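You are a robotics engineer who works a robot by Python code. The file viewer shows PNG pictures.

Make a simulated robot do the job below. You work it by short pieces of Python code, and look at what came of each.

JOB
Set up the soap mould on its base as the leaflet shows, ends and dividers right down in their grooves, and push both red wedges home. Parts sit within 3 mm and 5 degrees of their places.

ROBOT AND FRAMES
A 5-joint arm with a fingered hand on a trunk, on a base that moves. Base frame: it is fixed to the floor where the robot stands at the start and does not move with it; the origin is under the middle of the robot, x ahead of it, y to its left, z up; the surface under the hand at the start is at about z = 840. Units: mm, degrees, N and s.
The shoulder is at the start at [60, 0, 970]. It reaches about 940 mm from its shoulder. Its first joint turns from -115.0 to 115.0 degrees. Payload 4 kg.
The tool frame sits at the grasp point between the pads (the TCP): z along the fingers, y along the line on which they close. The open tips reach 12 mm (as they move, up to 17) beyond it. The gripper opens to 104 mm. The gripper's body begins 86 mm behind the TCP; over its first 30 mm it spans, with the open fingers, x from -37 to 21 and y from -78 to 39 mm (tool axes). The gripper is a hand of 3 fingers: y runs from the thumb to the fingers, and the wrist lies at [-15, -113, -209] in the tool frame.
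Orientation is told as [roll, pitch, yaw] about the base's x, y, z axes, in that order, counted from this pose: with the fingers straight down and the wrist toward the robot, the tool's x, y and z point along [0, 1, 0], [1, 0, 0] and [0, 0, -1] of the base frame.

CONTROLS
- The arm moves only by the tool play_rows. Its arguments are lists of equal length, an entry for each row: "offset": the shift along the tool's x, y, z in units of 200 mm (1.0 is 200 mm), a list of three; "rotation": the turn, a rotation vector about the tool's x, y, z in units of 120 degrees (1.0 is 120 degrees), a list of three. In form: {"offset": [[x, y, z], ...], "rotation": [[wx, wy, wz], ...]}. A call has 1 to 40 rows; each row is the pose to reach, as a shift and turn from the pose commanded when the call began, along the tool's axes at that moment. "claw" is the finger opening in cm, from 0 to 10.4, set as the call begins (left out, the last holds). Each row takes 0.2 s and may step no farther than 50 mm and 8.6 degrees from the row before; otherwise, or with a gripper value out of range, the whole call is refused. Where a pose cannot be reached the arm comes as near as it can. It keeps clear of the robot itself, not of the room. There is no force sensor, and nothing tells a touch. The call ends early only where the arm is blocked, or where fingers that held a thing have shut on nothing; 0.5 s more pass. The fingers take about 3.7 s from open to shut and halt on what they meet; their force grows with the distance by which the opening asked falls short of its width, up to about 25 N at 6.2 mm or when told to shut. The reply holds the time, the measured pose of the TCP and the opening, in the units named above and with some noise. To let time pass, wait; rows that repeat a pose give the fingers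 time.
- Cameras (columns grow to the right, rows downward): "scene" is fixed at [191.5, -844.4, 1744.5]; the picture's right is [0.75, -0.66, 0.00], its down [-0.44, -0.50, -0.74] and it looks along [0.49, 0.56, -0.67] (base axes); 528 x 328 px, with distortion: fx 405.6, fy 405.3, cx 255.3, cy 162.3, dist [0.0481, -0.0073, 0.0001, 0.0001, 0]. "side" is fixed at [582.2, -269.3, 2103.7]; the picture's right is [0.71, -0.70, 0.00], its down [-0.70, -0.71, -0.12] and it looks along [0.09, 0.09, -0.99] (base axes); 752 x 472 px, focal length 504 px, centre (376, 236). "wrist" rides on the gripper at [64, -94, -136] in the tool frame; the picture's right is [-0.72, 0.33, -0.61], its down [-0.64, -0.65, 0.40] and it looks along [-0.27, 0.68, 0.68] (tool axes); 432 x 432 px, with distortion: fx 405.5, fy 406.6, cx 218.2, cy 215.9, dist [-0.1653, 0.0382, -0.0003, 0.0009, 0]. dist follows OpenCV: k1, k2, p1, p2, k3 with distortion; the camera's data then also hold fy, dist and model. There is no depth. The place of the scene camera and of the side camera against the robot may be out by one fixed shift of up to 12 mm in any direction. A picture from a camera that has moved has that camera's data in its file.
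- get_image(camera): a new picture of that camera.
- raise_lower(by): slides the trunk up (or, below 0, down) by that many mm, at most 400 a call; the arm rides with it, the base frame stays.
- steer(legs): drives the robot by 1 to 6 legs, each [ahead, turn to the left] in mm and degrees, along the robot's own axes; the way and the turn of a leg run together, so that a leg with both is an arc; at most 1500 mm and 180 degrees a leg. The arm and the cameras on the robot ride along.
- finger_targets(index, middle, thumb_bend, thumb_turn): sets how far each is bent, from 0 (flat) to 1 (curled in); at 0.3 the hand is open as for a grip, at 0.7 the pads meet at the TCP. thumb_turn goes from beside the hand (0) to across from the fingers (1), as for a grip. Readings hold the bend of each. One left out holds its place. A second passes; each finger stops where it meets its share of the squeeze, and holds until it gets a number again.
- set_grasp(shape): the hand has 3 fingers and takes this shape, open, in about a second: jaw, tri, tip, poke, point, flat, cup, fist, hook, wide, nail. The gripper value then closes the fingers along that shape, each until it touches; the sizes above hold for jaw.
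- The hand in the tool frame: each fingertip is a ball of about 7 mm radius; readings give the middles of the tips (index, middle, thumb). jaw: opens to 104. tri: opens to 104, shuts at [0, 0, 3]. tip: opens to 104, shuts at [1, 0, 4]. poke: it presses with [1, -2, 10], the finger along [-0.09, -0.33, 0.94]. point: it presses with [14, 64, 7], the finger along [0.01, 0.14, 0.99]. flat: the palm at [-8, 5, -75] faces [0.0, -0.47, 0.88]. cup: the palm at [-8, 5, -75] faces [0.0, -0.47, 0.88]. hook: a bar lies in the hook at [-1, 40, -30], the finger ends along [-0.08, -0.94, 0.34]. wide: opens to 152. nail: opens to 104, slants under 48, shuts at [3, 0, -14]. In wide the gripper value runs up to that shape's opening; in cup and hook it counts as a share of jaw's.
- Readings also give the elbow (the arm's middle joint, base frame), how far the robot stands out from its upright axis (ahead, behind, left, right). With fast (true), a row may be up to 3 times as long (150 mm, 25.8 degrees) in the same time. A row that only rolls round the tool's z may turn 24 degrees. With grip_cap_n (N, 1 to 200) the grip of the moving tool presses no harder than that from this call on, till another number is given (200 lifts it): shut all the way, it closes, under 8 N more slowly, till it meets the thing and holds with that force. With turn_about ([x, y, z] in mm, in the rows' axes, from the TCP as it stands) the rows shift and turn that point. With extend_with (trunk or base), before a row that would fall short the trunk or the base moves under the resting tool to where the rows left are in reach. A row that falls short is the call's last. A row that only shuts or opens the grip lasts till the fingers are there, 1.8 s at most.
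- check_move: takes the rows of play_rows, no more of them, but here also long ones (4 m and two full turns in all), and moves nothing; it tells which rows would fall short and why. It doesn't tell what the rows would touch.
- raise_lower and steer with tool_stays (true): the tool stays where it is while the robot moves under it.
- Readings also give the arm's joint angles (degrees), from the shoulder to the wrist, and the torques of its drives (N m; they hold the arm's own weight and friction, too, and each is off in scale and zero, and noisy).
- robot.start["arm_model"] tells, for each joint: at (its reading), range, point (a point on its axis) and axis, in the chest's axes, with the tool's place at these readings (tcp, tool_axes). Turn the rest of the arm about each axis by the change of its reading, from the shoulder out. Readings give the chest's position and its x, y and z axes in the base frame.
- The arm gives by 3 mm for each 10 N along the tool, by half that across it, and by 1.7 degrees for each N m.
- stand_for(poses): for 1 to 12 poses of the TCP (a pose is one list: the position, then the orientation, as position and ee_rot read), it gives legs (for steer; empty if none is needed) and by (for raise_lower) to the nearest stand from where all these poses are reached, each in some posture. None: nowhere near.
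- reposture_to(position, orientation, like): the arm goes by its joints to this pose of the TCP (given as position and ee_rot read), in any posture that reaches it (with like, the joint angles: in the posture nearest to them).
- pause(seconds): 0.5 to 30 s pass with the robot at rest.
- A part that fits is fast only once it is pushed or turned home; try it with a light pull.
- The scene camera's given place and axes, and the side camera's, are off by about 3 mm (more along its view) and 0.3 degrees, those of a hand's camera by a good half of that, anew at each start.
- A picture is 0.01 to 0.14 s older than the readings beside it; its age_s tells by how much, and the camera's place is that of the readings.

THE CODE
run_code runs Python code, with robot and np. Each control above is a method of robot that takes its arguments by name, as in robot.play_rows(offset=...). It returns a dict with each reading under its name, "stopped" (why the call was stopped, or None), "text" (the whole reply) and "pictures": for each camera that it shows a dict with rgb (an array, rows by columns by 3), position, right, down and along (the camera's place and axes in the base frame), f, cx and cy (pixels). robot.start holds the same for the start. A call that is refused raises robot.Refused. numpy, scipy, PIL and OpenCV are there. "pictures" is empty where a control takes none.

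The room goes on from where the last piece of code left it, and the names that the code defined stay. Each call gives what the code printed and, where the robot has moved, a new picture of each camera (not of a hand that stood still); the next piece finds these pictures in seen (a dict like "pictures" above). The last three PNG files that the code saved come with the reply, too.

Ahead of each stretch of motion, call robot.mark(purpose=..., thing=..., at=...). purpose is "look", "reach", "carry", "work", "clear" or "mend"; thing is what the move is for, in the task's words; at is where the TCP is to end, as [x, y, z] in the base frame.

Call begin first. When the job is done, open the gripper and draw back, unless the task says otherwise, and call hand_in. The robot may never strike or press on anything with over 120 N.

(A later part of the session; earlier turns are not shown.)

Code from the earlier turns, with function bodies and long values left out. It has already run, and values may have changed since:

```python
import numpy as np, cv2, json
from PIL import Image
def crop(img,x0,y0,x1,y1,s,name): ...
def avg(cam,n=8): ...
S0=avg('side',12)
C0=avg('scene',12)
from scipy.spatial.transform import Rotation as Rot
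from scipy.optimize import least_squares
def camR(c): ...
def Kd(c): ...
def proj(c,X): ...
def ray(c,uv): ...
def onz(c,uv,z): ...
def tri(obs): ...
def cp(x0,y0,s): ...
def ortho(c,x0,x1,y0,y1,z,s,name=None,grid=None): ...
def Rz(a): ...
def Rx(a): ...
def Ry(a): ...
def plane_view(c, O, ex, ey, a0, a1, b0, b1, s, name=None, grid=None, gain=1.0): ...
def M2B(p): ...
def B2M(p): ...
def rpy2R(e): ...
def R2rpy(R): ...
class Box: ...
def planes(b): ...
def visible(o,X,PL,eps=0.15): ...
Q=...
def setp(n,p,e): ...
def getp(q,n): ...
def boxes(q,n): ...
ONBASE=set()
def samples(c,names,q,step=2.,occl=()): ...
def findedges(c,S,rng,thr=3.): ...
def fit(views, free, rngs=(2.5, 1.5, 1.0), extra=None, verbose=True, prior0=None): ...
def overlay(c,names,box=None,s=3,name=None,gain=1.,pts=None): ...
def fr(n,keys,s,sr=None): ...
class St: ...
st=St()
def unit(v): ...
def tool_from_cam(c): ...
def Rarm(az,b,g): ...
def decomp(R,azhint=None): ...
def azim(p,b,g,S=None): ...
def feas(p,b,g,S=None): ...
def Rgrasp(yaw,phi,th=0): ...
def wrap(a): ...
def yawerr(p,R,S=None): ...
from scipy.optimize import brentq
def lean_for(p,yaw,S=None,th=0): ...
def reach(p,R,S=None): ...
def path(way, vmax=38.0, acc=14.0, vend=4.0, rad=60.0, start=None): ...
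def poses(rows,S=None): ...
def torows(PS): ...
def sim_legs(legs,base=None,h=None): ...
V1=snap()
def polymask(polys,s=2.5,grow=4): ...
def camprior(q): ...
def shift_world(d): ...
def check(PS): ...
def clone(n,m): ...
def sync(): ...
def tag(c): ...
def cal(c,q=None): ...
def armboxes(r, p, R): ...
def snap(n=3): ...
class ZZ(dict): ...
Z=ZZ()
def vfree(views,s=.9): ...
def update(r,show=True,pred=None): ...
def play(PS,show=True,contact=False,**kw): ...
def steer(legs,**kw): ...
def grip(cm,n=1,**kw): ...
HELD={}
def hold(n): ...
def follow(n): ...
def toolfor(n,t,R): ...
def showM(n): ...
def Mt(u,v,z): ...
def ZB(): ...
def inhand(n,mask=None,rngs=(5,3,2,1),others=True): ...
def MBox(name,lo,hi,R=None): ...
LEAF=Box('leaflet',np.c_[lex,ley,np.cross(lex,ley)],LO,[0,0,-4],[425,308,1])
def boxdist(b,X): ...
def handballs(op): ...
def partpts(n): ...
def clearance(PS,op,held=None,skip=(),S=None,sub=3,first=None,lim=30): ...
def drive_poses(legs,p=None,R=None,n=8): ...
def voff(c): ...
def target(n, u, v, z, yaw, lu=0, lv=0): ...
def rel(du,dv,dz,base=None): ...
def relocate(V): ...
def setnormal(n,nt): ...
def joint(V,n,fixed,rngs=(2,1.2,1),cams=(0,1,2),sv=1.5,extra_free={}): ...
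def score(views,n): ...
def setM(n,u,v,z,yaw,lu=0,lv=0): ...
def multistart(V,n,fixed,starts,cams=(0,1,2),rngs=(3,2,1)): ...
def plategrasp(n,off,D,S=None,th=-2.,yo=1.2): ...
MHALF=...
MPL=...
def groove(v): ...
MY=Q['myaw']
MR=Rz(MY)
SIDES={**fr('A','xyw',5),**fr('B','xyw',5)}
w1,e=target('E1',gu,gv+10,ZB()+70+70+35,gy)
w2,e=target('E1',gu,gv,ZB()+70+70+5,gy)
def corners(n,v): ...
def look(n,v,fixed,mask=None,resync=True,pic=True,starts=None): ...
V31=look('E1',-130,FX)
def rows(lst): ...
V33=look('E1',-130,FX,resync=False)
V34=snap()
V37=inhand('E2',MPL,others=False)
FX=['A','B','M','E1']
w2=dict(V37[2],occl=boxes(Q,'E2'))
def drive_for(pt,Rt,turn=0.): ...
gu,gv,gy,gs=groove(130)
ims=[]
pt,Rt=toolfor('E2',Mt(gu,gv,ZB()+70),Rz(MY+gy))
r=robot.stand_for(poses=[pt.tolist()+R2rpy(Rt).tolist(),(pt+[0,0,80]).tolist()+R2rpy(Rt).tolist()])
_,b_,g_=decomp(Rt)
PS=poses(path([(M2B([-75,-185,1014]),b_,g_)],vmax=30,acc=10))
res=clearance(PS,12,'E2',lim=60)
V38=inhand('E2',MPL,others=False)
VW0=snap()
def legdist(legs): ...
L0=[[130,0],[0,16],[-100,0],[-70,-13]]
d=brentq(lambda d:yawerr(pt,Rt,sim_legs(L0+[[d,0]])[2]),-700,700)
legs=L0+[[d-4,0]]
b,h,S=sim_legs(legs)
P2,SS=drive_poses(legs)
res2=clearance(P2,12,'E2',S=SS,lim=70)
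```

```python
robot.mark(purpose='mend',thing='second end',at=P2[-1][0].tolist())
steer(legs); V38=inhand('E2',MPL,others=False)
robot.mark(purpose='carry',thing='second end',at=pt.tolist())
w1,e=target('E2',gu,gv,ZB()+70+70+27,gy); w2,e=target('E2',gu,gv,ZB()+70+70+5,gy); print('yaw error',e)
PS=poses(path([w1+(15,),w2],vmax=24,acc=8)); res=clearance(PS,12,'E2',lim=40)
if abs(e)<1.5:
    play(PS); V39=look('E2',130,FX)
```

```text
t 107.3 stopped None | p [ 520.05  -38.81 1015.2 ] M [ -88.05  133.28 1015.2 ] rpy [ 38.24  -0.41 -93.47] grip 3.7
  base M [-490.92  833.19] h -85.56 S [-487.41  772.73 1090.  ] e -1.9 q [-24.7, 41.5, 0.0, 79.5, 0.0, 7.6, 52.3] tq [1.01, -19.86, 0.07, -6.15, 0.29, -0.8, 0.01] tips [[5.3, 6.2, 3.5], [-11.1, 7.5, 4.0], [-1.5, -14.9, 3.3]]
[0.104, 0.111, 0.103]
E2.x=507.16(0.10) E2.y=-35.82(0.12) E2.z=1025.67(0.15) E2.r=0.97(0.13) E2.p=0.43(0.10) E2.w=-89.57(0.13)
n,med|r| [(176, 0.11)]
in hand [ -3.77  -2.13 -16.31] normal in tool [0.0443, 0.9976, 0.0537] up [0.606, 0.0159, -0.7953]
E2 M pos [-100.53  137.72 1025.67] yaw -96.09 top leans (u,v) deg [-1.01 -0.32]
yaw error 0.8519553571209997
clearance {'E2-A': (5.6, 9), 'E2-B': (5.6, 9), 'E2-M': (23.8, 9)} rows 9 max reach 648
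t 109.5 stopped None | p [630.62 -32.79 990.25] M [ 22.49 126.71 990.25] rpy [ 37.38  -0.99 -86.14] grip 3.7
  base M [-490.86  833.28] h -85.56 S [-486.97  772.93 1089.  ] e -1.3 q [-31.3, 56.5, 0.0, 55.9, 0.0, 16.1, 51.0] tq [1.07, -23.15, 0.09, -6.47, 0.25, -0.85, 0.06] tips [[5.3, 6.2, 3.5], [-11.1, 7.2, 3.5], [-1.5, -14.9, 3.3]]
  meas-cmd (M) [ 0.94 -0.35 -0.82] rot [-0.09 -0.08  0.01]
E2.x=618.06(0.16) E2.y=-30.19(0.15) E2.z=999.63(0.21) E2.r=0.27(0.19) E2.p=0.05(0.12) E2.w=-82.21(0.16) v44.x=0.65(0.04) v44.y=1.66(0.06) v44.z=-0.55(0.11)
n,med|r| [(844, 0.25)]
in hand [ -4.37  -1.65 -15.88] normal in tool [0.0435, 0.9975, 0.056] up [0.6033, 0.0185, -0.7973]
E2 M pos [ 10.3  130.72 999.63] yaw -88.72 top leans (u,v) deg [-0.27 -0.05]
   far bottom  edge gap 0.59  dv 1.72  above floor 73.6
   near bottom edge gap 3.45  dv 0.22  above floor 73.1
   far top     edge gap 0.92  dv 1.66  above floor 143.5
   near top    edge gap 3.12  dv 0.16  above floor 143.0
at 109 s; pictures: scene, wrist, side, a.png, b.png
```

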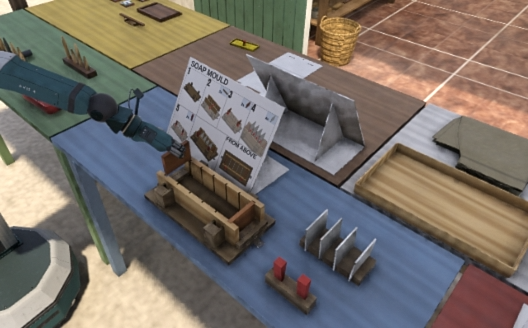

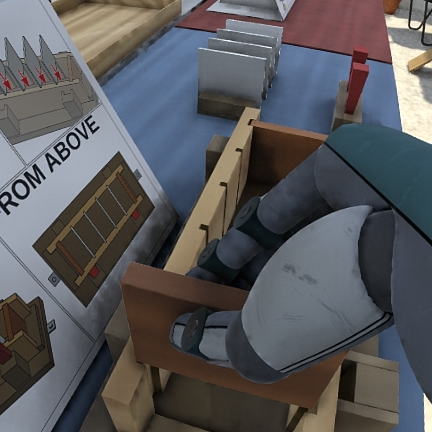

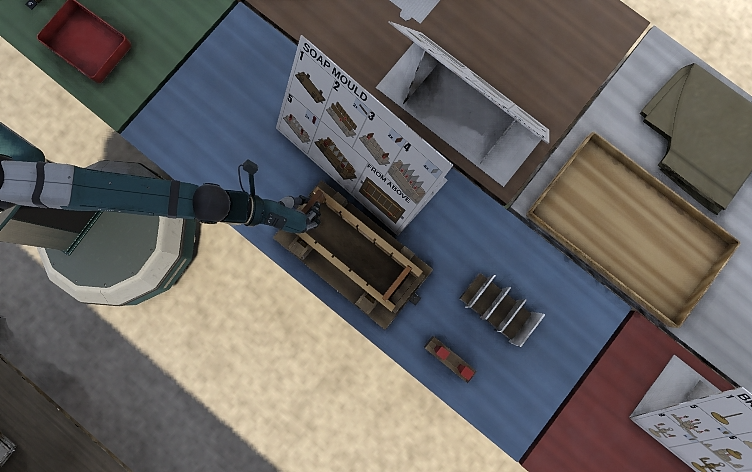

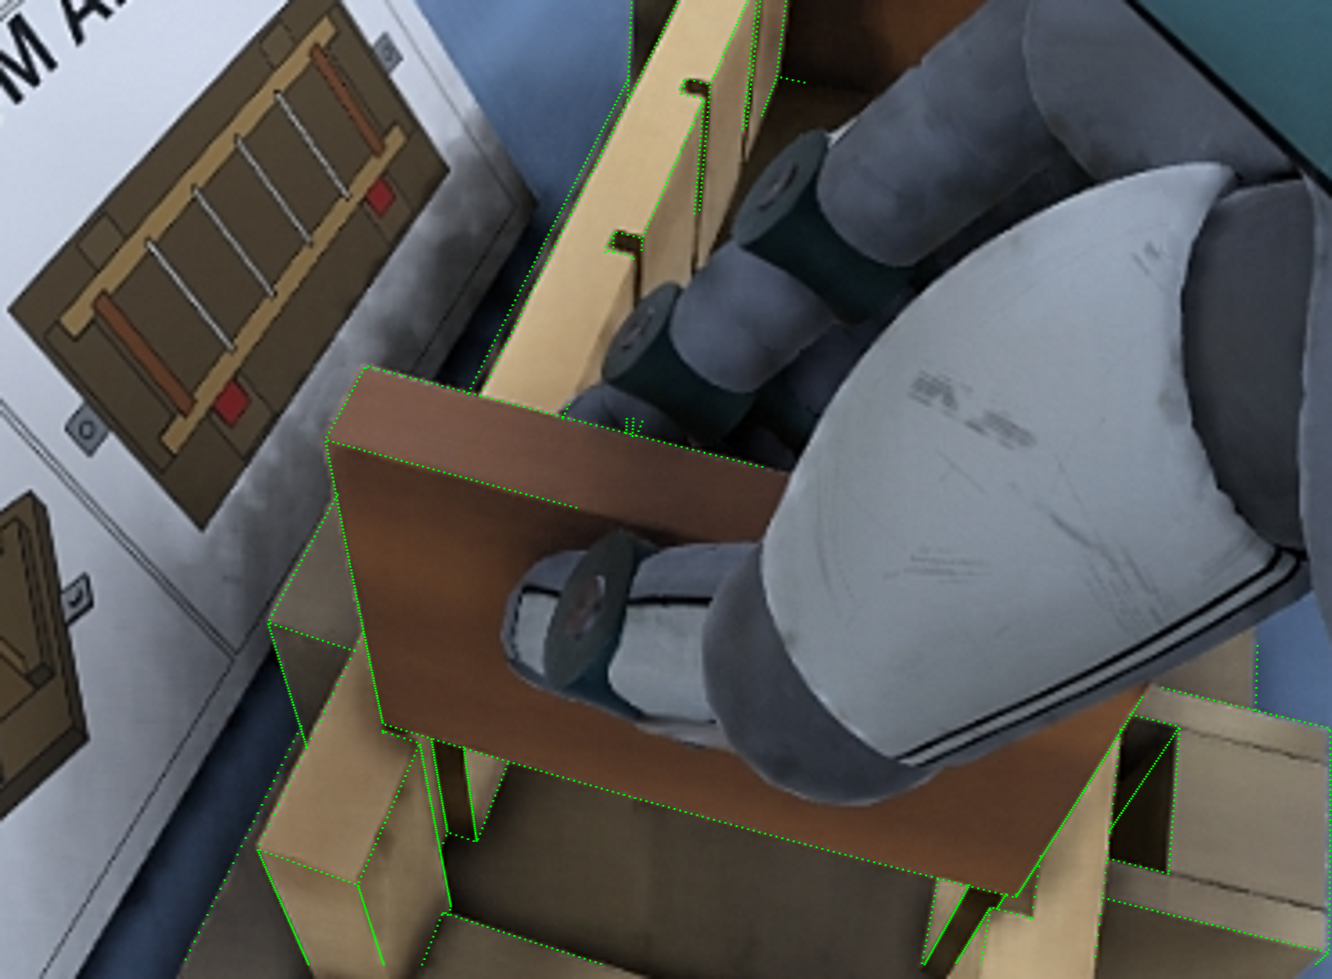

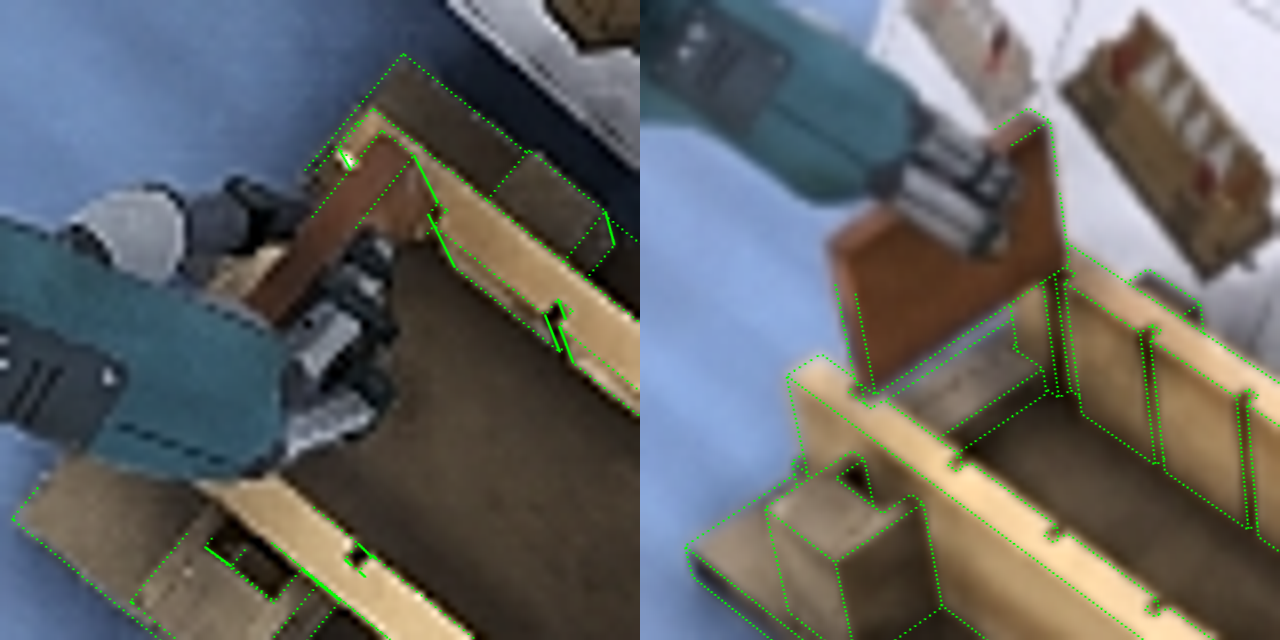

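```python
def aim(n,v,hb,wl=(.8,.6),du=0,dv=0):
    # tool pose with the plate's bottom hb above the floor, centred where it passes the grooves' mouth
    gu,gv,gy,gs=groove(v); H=Q['EH'] if n[0]=='E' else Q['DH']; arm=H-max(0,Q['SH']-hb)/2
    def f(x): return target(n,gu+du+arm*np.radians(x[0]),gv+dv+arm*np.radians(x[1]),ZB()+hb+H,gy,*x)
    s=least_squares(lambda x:[f(x-1)[1]/.25,(x[0]-1)/wl[0],(x[1]-1)/wl[1]],[1.,1.],diff_step=1e-3); w,e=f(s.x-1); print('aim: lean',s.x-1,'yaw err %.2f'%e); return w
def lowered(w,dz): return (w[0]+[0,0,dz],w[1],w[2])
w=aim('E2',130,72.8)
play(rows([w,lowered(w,-1.5),lowered(w,-4.5),lowered(w,-8.5)]),contact=True)
V40=look('E2',130,FX,resync=False)
```

```text
aim: lean [-1.   -0.42] yaw err 0.13
t 110.8 stopped None | p [629.56 -34.26 979.76] M [ 21.26 125.37 979.76] rpy [ 37.92  -0.48 -86.92] grip 3.7
  base M [-490.95  833.4 ] h -85.56 S [-486.62  773.35 1089.  ] e -0.5 q [-31.1, 57.1, 0.0, 56.4, 0.0, 15.1, 52.0] tq [0.72, -22.86, 0.12, -6.69, 0.26, -0.79, 0.03] tips [[5.3, 6.2, 3.5], [-11.1, 7.2, 3.5], [-1.5, -14.9, 3.3]]
  meas-cmd (M) [ 0.18 -1.39 -1.04] rot [ 0.11  0.16 -0.02]
E2.x=615.44(0.17) E2.y=-32.07(0.16) E2.z=989.09(0.22) E2.r=0.99(0.21) E2.p=0.44(0.12) E2.w=-82.91(0.20) v45.x=-0.75(0.04) v45.y=1.02(0.06) v45.z=-0.68(0.09)
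n,med|r| [(938, 0.3)]
in hand [ -4.32  -1.81 -16.08] normal in tool [0.0454, 0.9974, 0.0557] up [0.6012, 0.0173, -0.7989]
E2 M pos [  7.49 129.16 989.09] yaw -89.42 top leans (u,v) deg [-0.99 -0.45]
   far bottom  edge gap 2.52  dv 0.07  above floor 63.6
   near bottom edge gap 1.51  dv -0.25  above floor 62.0
   far top     edge gap 3.73  dv -0.48  above floor 133.6
   near top    edge gap 0.30  dv -0.80  above floor 131.9
at 111 s; pictures: scene, wrist, side, a.png, b.png
```

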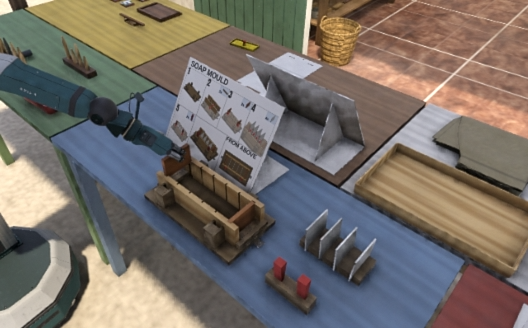

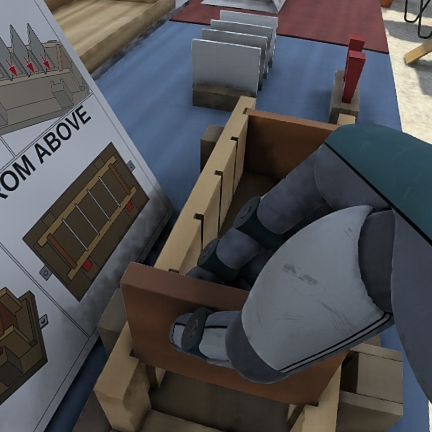

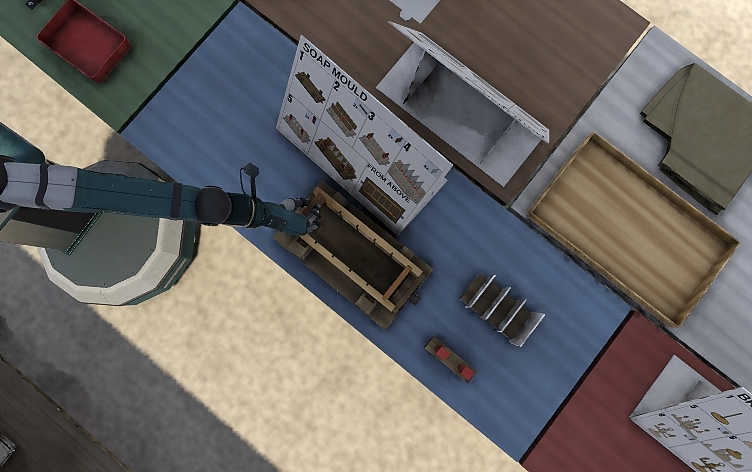

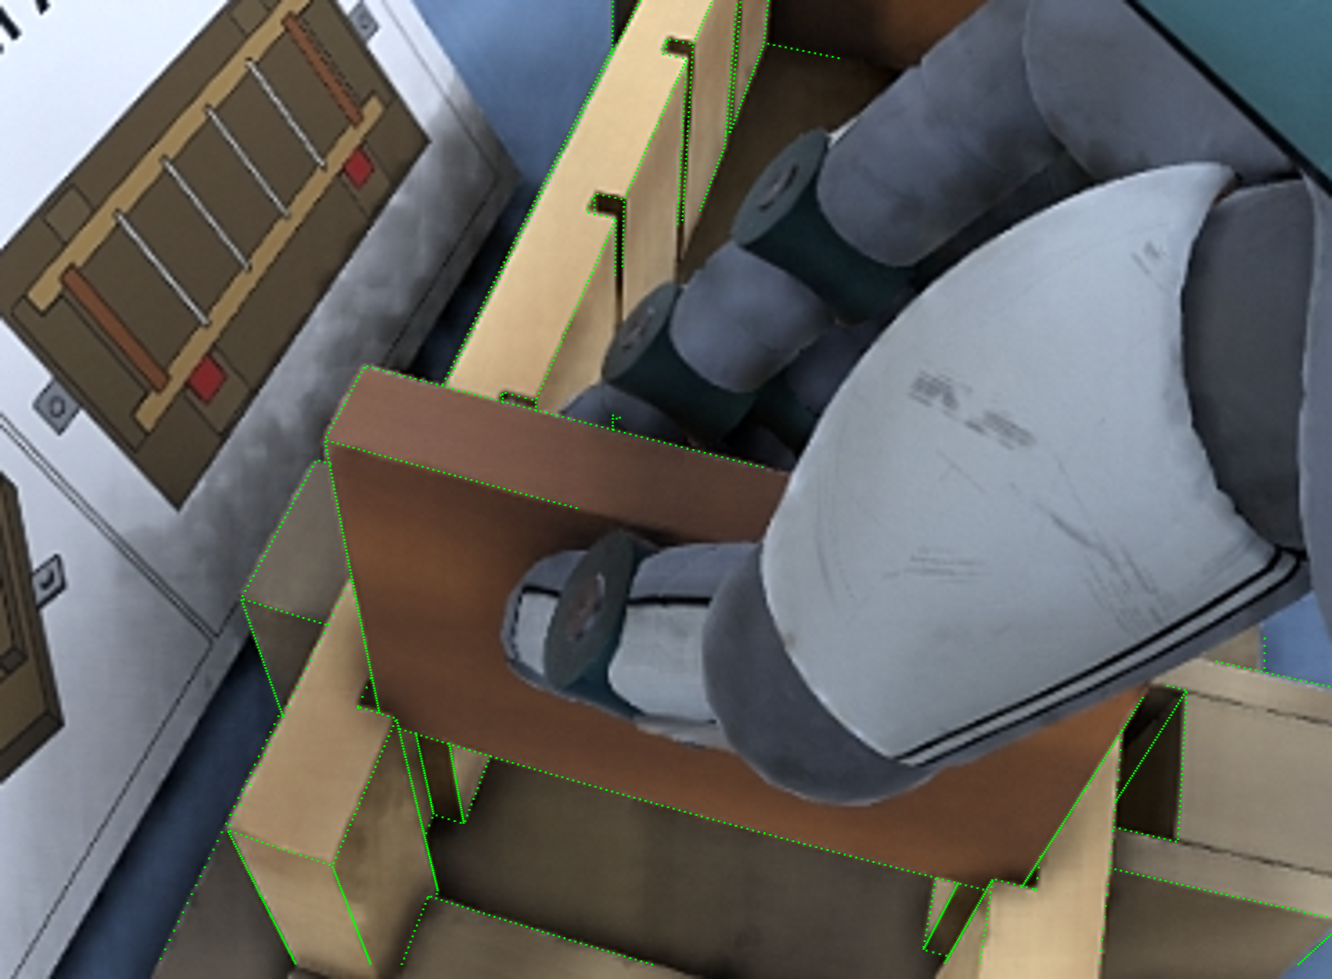

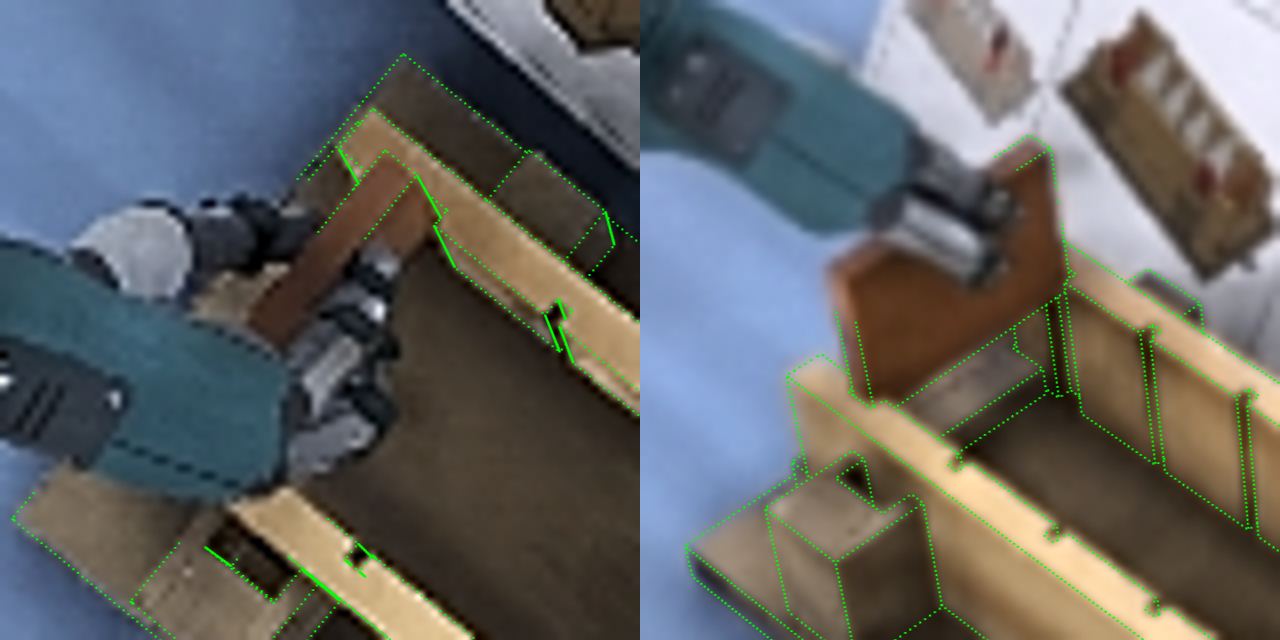

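```python
sync(); w=aim('E2',130,-1.2,(.35,.35),du=.8)
PS=poses(path([w],vmax=12,acc=5,vend=2)); clearance(PS,10,skip=('E2',)); play(PS,contact=True)
V41=look('E2',130,FX,resync=False)
DN=['D1','D2','D3','D4']; RACK=MBox('rack',[78,-470,838],[162,-272,865])
def withheld(V,n_occ): return dict(V[2],occl=n_occ+[RACK,LEAF])
def heldboxes(V,n):
    q=dict(Q); t,R=HELD[n]; p,Rt_=V[2]['tool']; e=Rot.from_matrix(Rt_@R).as_euler('xyz',degrees=True)
    for k,x in zip('xyzrpw',list(p+Rt_@t)+list(e)): q['Ex.'+k]=x
    return boxes(q,'Ex')
vwD=[(withheld(V31,heldboxes(V31,'E1')),DN),(withheld(V33,[]),DN),(withheld(V37,heldboxes(V37,'E2')),DN),(withheld(VW0,heldboxes(VW0,'E2')),DN+['M']),(withheld(V34,[]),DN),(dict(S0,occl=[RACK]),DN),(dict(C0,occl=[RACK]),DN)]
Q['DW']=47.5; Q['DH']=85
fD={'DW':1,'DH':3,'DT':.5,**fr(VW0[2]['id'],'xyz',1)}
for n in DN: fD.update(fr(n,'xyzpw',5,3))
fit(vwD,fD,(4,3,2,1.2,1),prior0=Z)
for n in DN: showM(n)
Image.fromarray(np.hstack([overlay(vwD[1][0],DN,(90,10,280,210),4,None,1.1),overlay(vwD[3][0],DN,(0,110,130,310),4,None,1.1)])).save('b.png')
```

```text
aim: lean [-0.69 -0.5 ] yaw err 0.50
clearance {'hand-B': (16.5, 8), 'hand-A': (13.2, 8)} rows 8 max reach 646
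t 112.6 stopped None | p [630.33 -33.59 916.76] M [ 22.11 125.96 916.76] rpy [ 37.95  -0.52 -86.83] grip 3.0
  base M [-490.95  833.4 ] h -85.56 S [-486.8   773.22 1089.  ] e -0.9 q [-31.2, 62.6, 0.0, 56.7, 0.0, 9.4, 52.0] tq [1.06, -22.95, 0.15, -6.2, 0.29, -0.71, 0.04] tips [[6.4, 5.8, 4.8], [-12.5, 7.1, 3.5], [-1.5, -14.9, 3.3]]
  meas-cmd (M) [-0.59 -0.93  1.75] rot [-0.09 -0.33 -0.21]
E2.x=616.11(0.59) E2.y=-27.31(0.56) E2.z=931.81(0.86) E2.r=0.53(1.02) E2.p=-0.19(0.23) E2.w=-83.40(0.50) v46.x=0.45(0.02) v46.y=1.30(0.04) v46.z=-0.28(0.05)
n,med|r| [(1262, 0.22)]
in hand [ -1.87  -5.64 -20.98] normal in tool [0.0437, 0.9982, 0.0413] up [0.6076, 0.0063, -0.7942]
E2 M pos [  8.69 133.81 931.81] yaw -89.91 top leans (u,v) deg [-0.53  0.19]
   far bottom  edge gap 1.88  dv 3.53  above floor 6.0
   near bottom edge gap 2.14  dv 4.01  above floor 5.1
   far top     edge gap 2.52  dv 3.77  above floor 75.9
   near top    edge gap 1.49  dv 4.25  above floor 75.0
DW=48.34(0.05) DH=83.38(0.35) DT=0.01(0.04) v42.x=0.88(0.12) v42.y=1.37(0.10) v42.z=-0.78(0.14) D1.x=776.51(0.10) D1.y=-443.78(0.14) D1.z=928.31(0.11) D1.p=-2.57(0.21) D1.w=-83.46(0.12) D2.x=781.08(0.10) D2.y=-488.60(0.16) D2.z=928.47(0.11) D2.p=-0.29(0.30) D2.w=-83.66(0.14) D3.x=785.98(0.11) D3.y=-533.36(0.17) D3.z=928.69(0.11) D3.p=-0.40(0.29) D3.w=-83.95(0.15) D4.x=792.23(0.11) D4.y=-586.83(0.17) D4.z=928.72(0.11) D4.p=5.58(0.31) D4.w=-84.12(0.17)
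n,med|r| [(460, 0.27), (514, 0.15), (438, 0.22), (487, 0.21), (86, 0.75), (462, 0.17), (398, 0.32)]
D1 M pos [ 120.78 -298.17  928.31] yaw -89.98 top leans (u,v) deg [-0.    2.57]
D2 M pos [ 120.24 -343.22  928.47] yaw -90.18 top leans (u,v) deg [0.   0.29]
D3 M pos [ 120.03 -388.25  928.69] yaw -90.46 top leans (u,v) deg [0.  0.4]
D4 M pos [ 120.16 -442.08  928.72] yaw -90.64 top leans (u,v) deg [-0.06 -5.57]
at 113 s; pictures: scene, wrist, side, a.png, b.png
```

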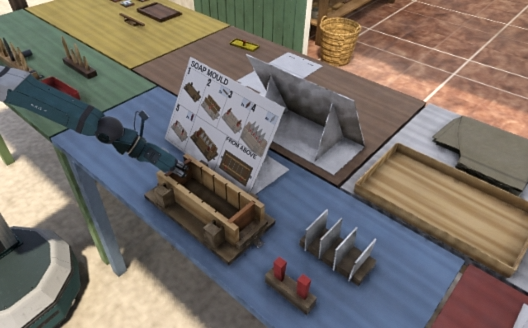

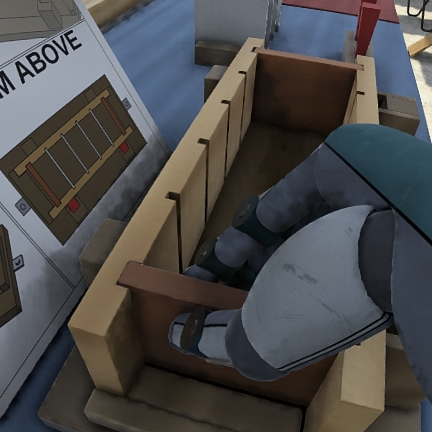

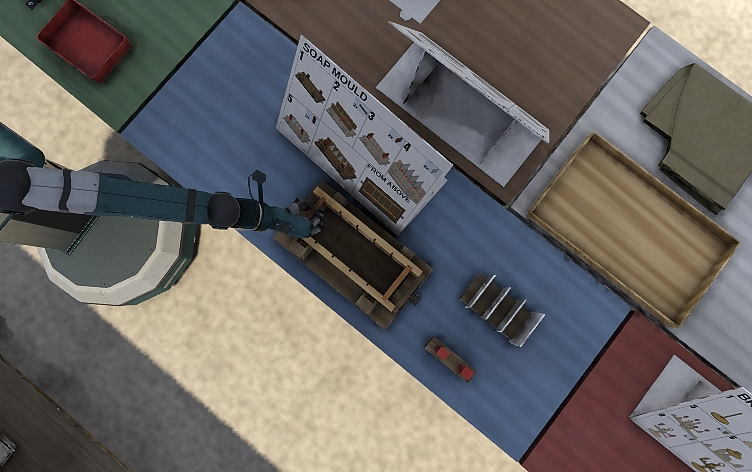

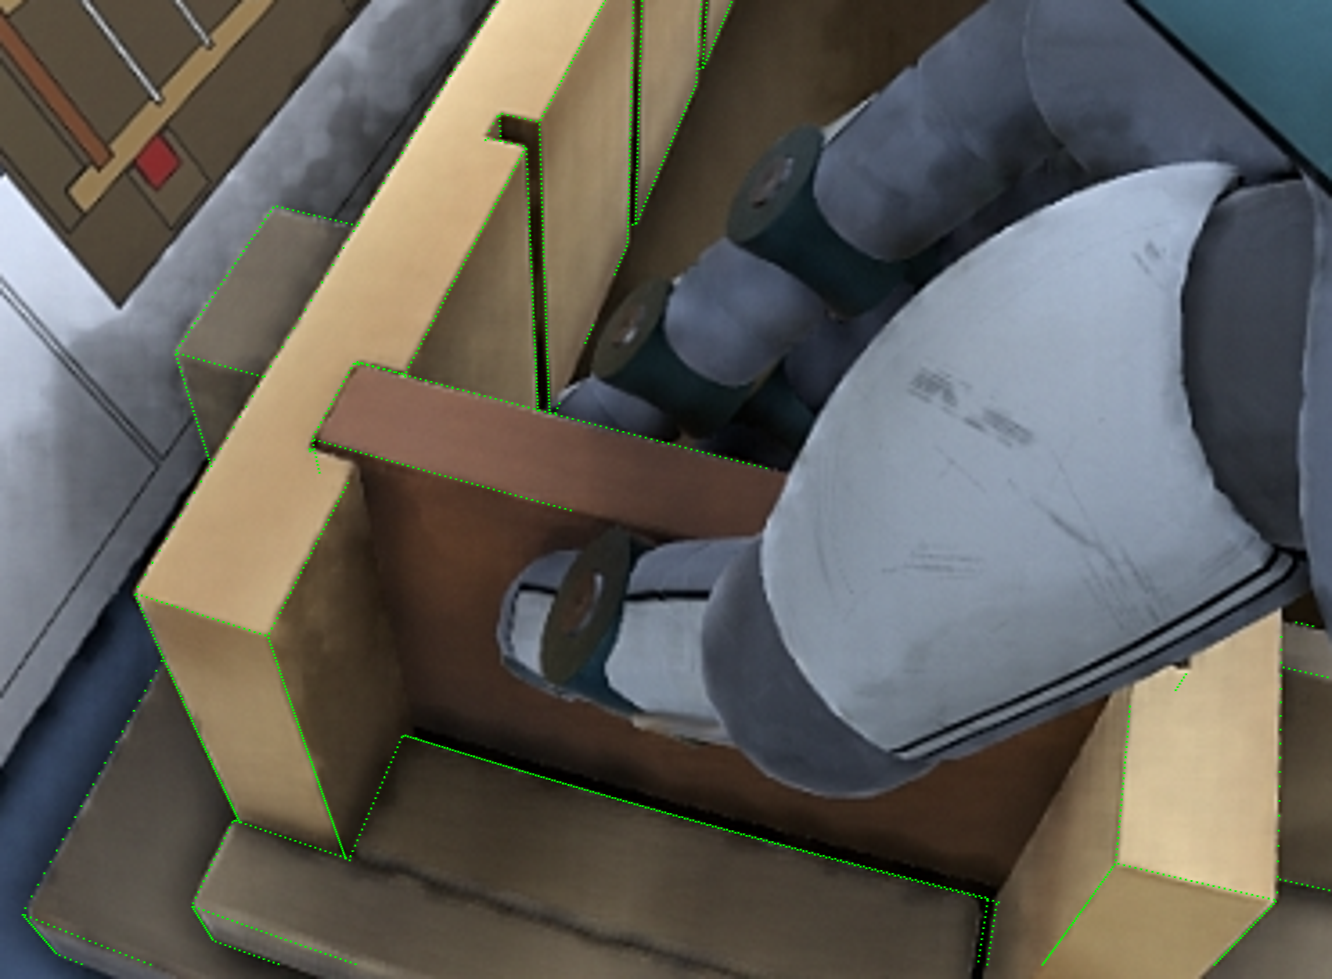

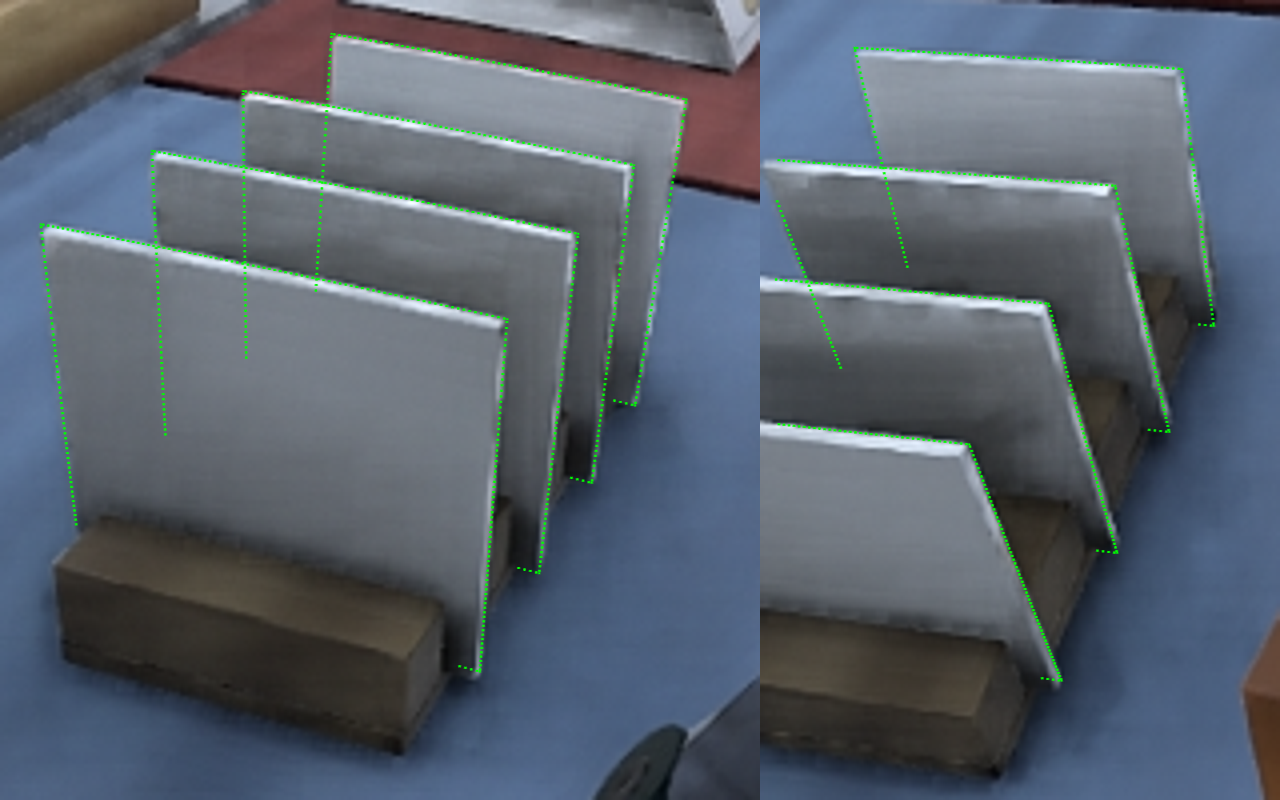

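```python
robot.mark(purpose='clear',thing='second end',at=rel(0,-15,80)[0].tolist())
grip(3.2)
setM('E2',9,130,ZB()+70,-89.6)
PS=poses(path([rel(0,0,50),rel(0,-15,80)])); clearance(PS,32); play(PS)
V42=snap(); V42[2]['mask']=MHALF; FX=['A','B','M','E1','E2']
vw=[(c,FX) for c in V42]; fit(vw,{**SIDES,**fr('E2','xyzw',2),**vfree(vw,1.5)},(2,1.5,1),prior0=Z)
for n in('A','B','E2'): showM(n)
corners('E2',130); relocate(V42); ONBASE.add('E2')
Q['DT']=1.75; Q['DW']=47.5; Q['DH']=84
for n in DN: Q[n+'.y']+=.8; Q[n+'.z']-=.6
fD.pop('DT'); fD['DW']=.2
fit(vwD,fD,(.8,.7,.7),prior0=Z)
for n in DN: showM(n); t,R=getp(Q,n); print('   bottom',B2M(t-R[:,2]*Q['DH']))
def divgrasp(n,S=None,off=0.,D=12.,th=-2.6,yo=1.6):
    t,R=getp(Q,n); bt=t-R[:,2]*(Q['DH']-12); Ru=Rz(MY-90); p=bt+[0,0,Q['DH']-12-D]+Ru@[yo,off,0]
    f=brentq(lambda f:yawerr(p,Ru@Rgrasp(0,f,th),S),-70,70); return p,Ru@Rgrasp(0,f,th),f
for n,dd in(('D1',(430,450)),('D4',(570,590))):
    for d in dd:
        b,h,S=sim_legs([[d,3]]); p,R,f=divgrasp(n,S); print(n,d,B2M(np.r_[b,0]),'lean %.1f'%f,end=' '); clearance([(p,R)],32,S=S,first=(p+[0,0,30],R))
```

```text
t 113.9 stopped None | p [630.17 -33.58 916.95] M [ 21.94 125.98 916.95] rpy [ 37.94  -0.52 -86.83] grip 32.6
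  base M [-490.95  833.4 ] h -85.56 S [-486.82  773.21 1089.  ] e -0.9 q [-31.2, 62.6, 0.0, 56.7, 0.0, 9.4, 52.0] tq [0.81, -22.61, 0.03, -6.24, 0.24, -0.7, 0.04] tips [[5.8, 23.1, 3.7], [-11.0, 23.7, 4.0], [0.4, -23.7, 2.4]]
  meas-cmd (M) [-0.76 -0.91  1.95] rot [-0.09 -0.32 -0.22]
clearance {'hand-A': (15.1, 1), 'hand-B': (17.1, 1), 'hand-E2': (7.4, 1)} rows 5 max reach 660
t 115.3 stopped None | p [632.34 -47.23 995.16] M [ 22.56 112.18 995.16] rpy [ 37.72  -0.5  -87.13] grip 33.1
  base M [-490.91  833.34] h -85.56 S [-487.47  772.67 1089.  ] e -2.1 q [-30.7, 58.9, 0.0, 50.3, 0.0, 19.5, 51.7] tq [0.7, -22.67, 0.06, -6.26, 0.27, -0.76, 0.06] tips [[5.8, 23.1, 3.7], [-11.0, 23.7, 4.0], [0.4, -23.7, 2.4]]
  meas-cmd (M) [-0.44  0.88  0.47] rot [-0.06 -0.09  0.07]
A.x=580.46(0.08) A.y=-166.67(0.18) A.w=6.41(0.05) B.x=682.70(0.06) B.y=-154.58(0.10) B.w=-173.63(0.02) E2.x=619.13(0.23) E2.y=-30.87(0.17) E2.z=926.58(0.50) E2.w=-83.50(0.14) v47.x=-0.04(0.06) v47.y=1.72(0.10) v47.z=1.00(0.13)
n,med|r| [(1324, 0.18), (921, 0.19), (672, 0.16)]
A M pos [-42.55  -0.61 925.93] yaw -0.10 top leans (u,v) deg [0. 0.]
B M pos [ 60.41  -0.2  926.49] yaw 179.86 top leans (u,v) deg [0. 0.]
E2 M pos [ 11.28 129.92 926.58] yaw -90.01 top leans (u,v) deg [0. 0.]
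   far bottom  edge gap 0.09  dv 0.11  above floor 0.3
   near bottom edge gap 4.24  dv 0.53  above floor 0.3
   far top     edge gap 0.09  dv 0.11  above floor 70.2
   near top    edge gap 4.24  dv 0.53  above floor 70.2
DW=47.33(0.06) DH=83.57(0.44) v42.x=0.75(0.12) v42.y=1.42(0.10) v42.z=-0.79(0.14) D1.x=775.39(0.11) D1.y=-442.02(0.15) D1.z=928.22(0.12) D1.p=-3.06(0.21) D1.w=-83.63(0.13) D2.x=780.24(0.12) D2.y=-486.71(0.17) D2.z=928.42(0.12) D2.p=-2.77(0.29) D2.w=-83.57(0.15) D3.x=785.14(0.12) D3.y=-531.32(0.18) D3.z=928.65(0.12) D3.p=-3.18(0.31) D3.w=-83.87(0.17) D4.x=791.19(0.11) D4.y=-584.67(0.19) D4.z=929.09(0.12) D4.p=2.94(0.34) D4.w=-83.69(0.20)
n,med|r| [(399, 0.29), (457, 0.25), (374, 0.28), (443, 0.17), (77, 0.66), (374, 0.23), (334, 0.34)]
D1 M pos [ 119.87 -296.3   928.22] yaw -90.15 top leans (u,v) deg [0.01 3.06]
   bottom [ 119.86 -300.77  844.77]
D2 M pos [ 119.61 -341.25  928.42] yaw -90.09 top leans (u,v) deg [0.   2.77]
   bottom [ 119.61 -345.29  844.95]
D3 M pos [ 119.42 -386.12  928.65] yaw -90.38 top leans (u,v) deg [0.02 3.18]
   bottom [ 119.39 -390.76  845.21]
D4 M pos [ 119.38 -439.82  929.09] yaw -90.21 top leans (u,v) deg [-0.01 -2.94]
   bottom [ 119.4  -435.53  845.64]
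D1 430 [-446.44  405.69    0.  ] lean 40.7 clearance {'hand-D1': (9.4, 1), 'hand-D2': (-9.5, 1)} rows 1 max reach 669
D1 450 [-444.38  385.8     0.  ] lean 42.0 clearance {'hand-D1': (9.4, 1), 'hand-D2': (-9.5, 1)} rows 1 max reach 651
D4 570 [-431.97  266.46    0.  ] lean 39.6 clearance {'hand-D3': (6.2, 1), 'hand-D4': (12.8, 1)} rows 1 max reach 659
D4 590 [-429.9   246.57    0.  ] lean 40.8 clearance {'hand-D3': (6.2, 1), 'hand-D4': (12.8, 1)} rows 1 max reach 640
at 115 s; pictures: scene, wrist, side
```

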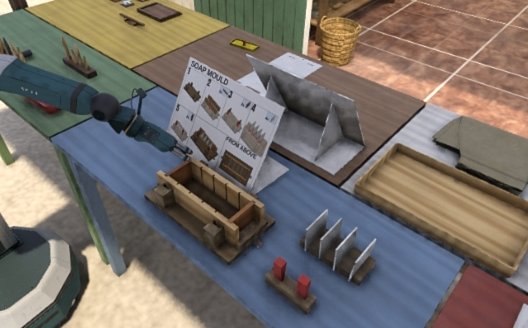

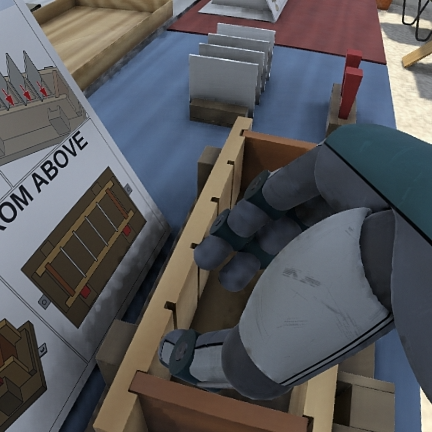

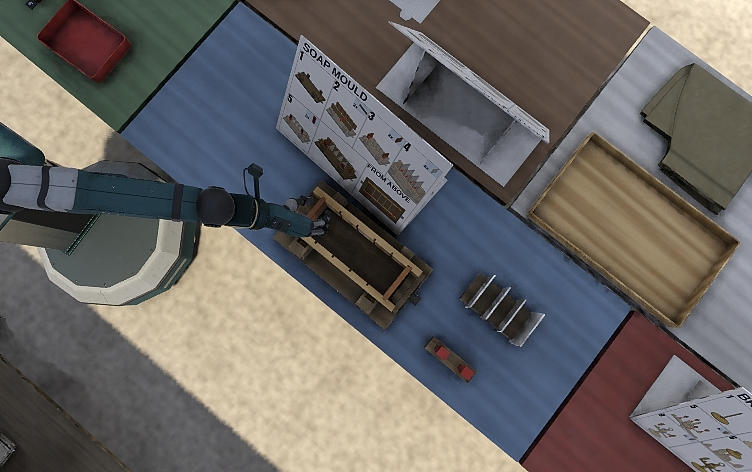

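```python
def divgrasp(n,S=None,off=1.,D=11.,th=-2.6,yo=1.6):
    t,R=getp(Q,n); bt=t-R[:,2]*(Q['DH']-12); Ru=Rz(MY-90); p=.4*(bt+[0,0,Q['DH']-12-D])+.6*(t-R[:,2]*D)+Ru@[yo,off,0]
    f=brentq(lambda f:yawerr(p,Ru@Rgrasp(0,f,th),S),-70,70); return p,Ru@Rgrasp(0,f,th),f
MNAR=polymask([[(478,632),(525,572),(560,520),(605,490),(662,425),(810,352),(870,305),(1080,350),(1080,1000),(990,820),(730,965),(665,995),(530,975),(425,920),(398,870),(430,815),(560,808),(598,795),(620,750),(660,680),(590,738),(542,700),(490,672)]],grow=5)
def reach_div(n,legs):
    p,R,f=divgrasp(n,sim_legs(legs)[2]); PS,SS=drive_poses(legs); res=clearance(PS,32,S=SS,lim=50); print('leg',legdist([[0,0]]+legs))
    assert (not res or min(v[0] for v in res.values())>20) and legdist([[0,0]]+legs)>345
    robot.mark(purpose='reach',thing='divider',at=p.tolist()); steer(legs)
    p,R,f=divgrasp(n); az,b_,g_=decomp(R); print('lean',f)
    PS=poses(path([(p+[0,0,60],b_,g_,20),(p+[0,0,33],b_,g_)],vmax=24,acc=10)); res=clearance(PS,26); assert min([v[0] for v in res.values()]+[99])>6 and reach(p,R)<690
    play(PS,claw=2.4); V=snap(); V[2]['mask']=MNAR; V[2]['occl']=[RACK]; rest=[m for m in DN if m<=n]
    fit([(V[2],rest)],fr(V[2]['id'],'xyz',1.),(2,1,.8),prior0=Z); overlay(V[2],rest,(30,160,432,432),3.2,'a.png',1.1); return V
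V43=reach_div('D4',[[575,3]])
p,R,f=divgrasp('D4'); clearance([(p,R)],24)
```

```text
clearance {} rows 8 max reach 658
leg 354.75033136564946
t 118.6 stopped None | p [ 782.48 -586.08  997.11] M [ 110.57 -440.23  997.11] rpy [ 37.77  -0.65 -84.69] grip 32.8
  base M [-436.13  253.38] h -83.05 S [-426.7   195.49 1090.  ] e 3.9 q [-30.8, 58.9, 0.0, 50.4, 0.0, 19.4, 51.7] tq [1.26, -22.76, 0.11, -6.2, 0.24, -0.79, 0.02] tips [[5.8, 23.1, 3.7], [-11.0, 23.7, 4.0], [0.4, -23.7, 2.4]]
lean 40.59548218836302
clearance {'hand-D4': (15.6, 5), 'hand-D3': (28.9, 5)} rows 5 max reach 657
t 120.0 stopped None | p [ 791.98 -584.7   950.59] M [ 120.16 -439.94  950.59] rpy [ 40.48  -2.06 -85.11] grip 22.7
  base M [-436.1   253.62] h -83.10 S [-427.16  195.41 1090.  ] e 3.1 q [-31.3, 62.4, 0.0, 53.1, 0.0, 10.4, 53.3] tq [0.99, -23.05, 0.19, -6.4, 0.28, -0.65, 0.02] tips [[5.7, 19.0, 4.0], [-11.3, 19.6, 3.8], [0.2, -20.7, 2.7]]
  meas-cmd (M) [-0.4  -0.58 -0.99] rot [-0.08  0.15  0.06]
v48.x=-0.18(0.07) v48.y=0.52(0.07) v48.z=-0.98(0.19)
n,med|r| [(161, 0.21)]
clearance {'hand-D3': (11.3, 1), 'hand-D4': (10.1, 1)} rows 1 max reach 652
at 120 s; pictures: scene, wrist, side, a.png
```

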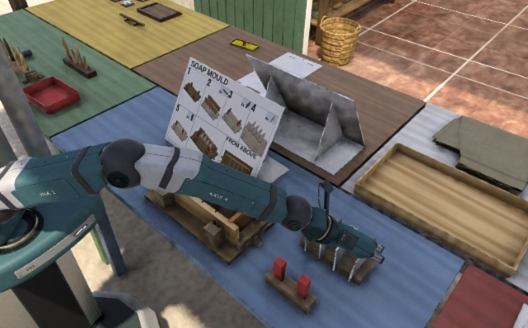

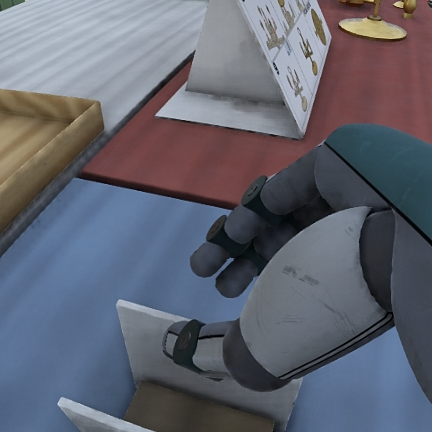

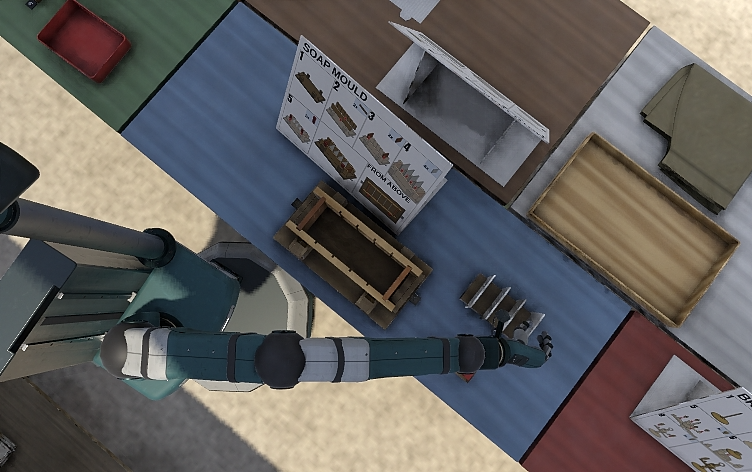

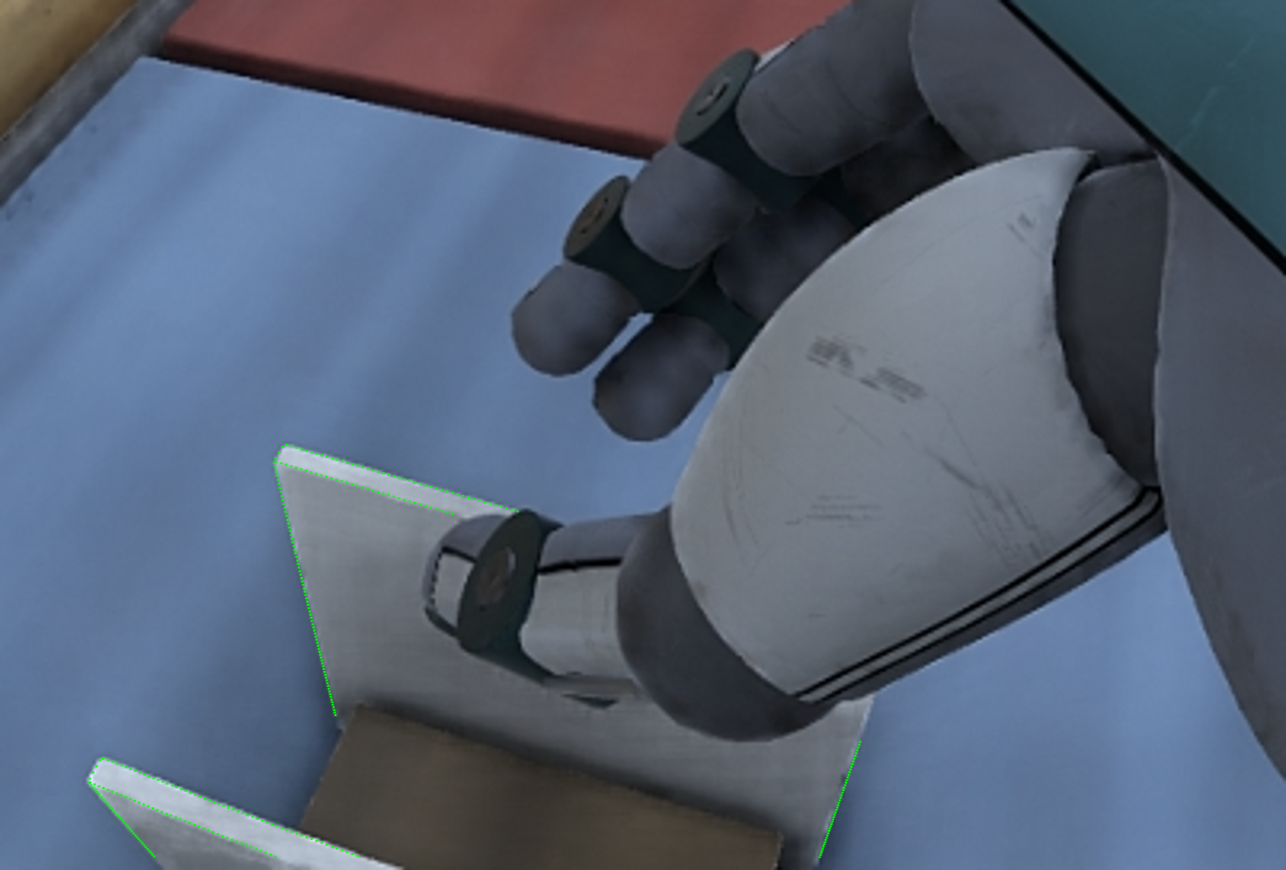

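```python
MDV=polymask([[(465,672),(495,640),(497,610),(535,575),(583,545),(595,500),(640,468),(810,350),(870,305),(1080,350),(1080,1000),(990,808),(730,930),(680,950),(600,928),(505,888),(428,835),(424,795),(450,760),(505,745),(603,755),(625,712)]],grow=3)
def grab_div(n,V):
    relocate(V); p,R,f=divgrasp(n); az,b_,g_=decomp(R)
    play(poses(path([(p,b_,g_)],vmax=16,acc=8)),show=False)
    grip(0.,grip_cap_n=14); t,Rn=getp(Q,n); tM=B2M(t); pM=B2M(st.p)
    V=snap(2); V[2]['mask']=MDV; V[2]['occl']=[RACK]; rest=[m for m in DN if m<n]
    multistart(V,n,rest,[(tM[0],pM[1]+dv,tM[2],-90+w,0,0) for dv in(1.,3.) for w in(-3,0,3)],cams=(2,),rngs=(2,1.2,.8)); hold(n); showM(n)
    overlay(V[2],[n]+rest,(30,160,432,432),3.2,'a.png',1.1); return V
V44=grab_div('D4',V43)
```

```text
t 123.0 stopped None | p [ 792.43 -585.97  918.98] M [ 120.46 -441.26  918.98] rpy [ 40.49  -1.91 -85.07] grip 0.0
  base M [-436.1   253.57] h -83.09 S [-428.44  194.36 1090.  ] e 0.8 q [-31.3, 65.4, 0.0, 52.5, 0.0, 8.0, 53.3] tq [1.2, -23.38, 0.11, -6.61, 0.25, -0.77, 0.0] tips [[7.3, 3.0, 3.5], [-10.8, 4.2, 2.9], [0.9, -10.2, 2.6]]
  meas-cmd (M) [-0.12 -1.54  0.83] rot [0.07 0.18 0.1 ]
[(89.3, 144), (109.0, 144), (109.0, 144), (87.2, 174), (79.0, 135), (78.1, 134)]
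in hand [ 7.31 -0.67 -8.98] normal in tool [-0.0219, 0.996, 0.0871] up [0.6579, 0.08, -0.7489]
D4 M pos [ 120.22 -440.2   930.53] yaw -89.29 top leans (u,v) deg [ 0.73 -2.69]
at 123 s; pictures: scene, wrist, side, a.png
```

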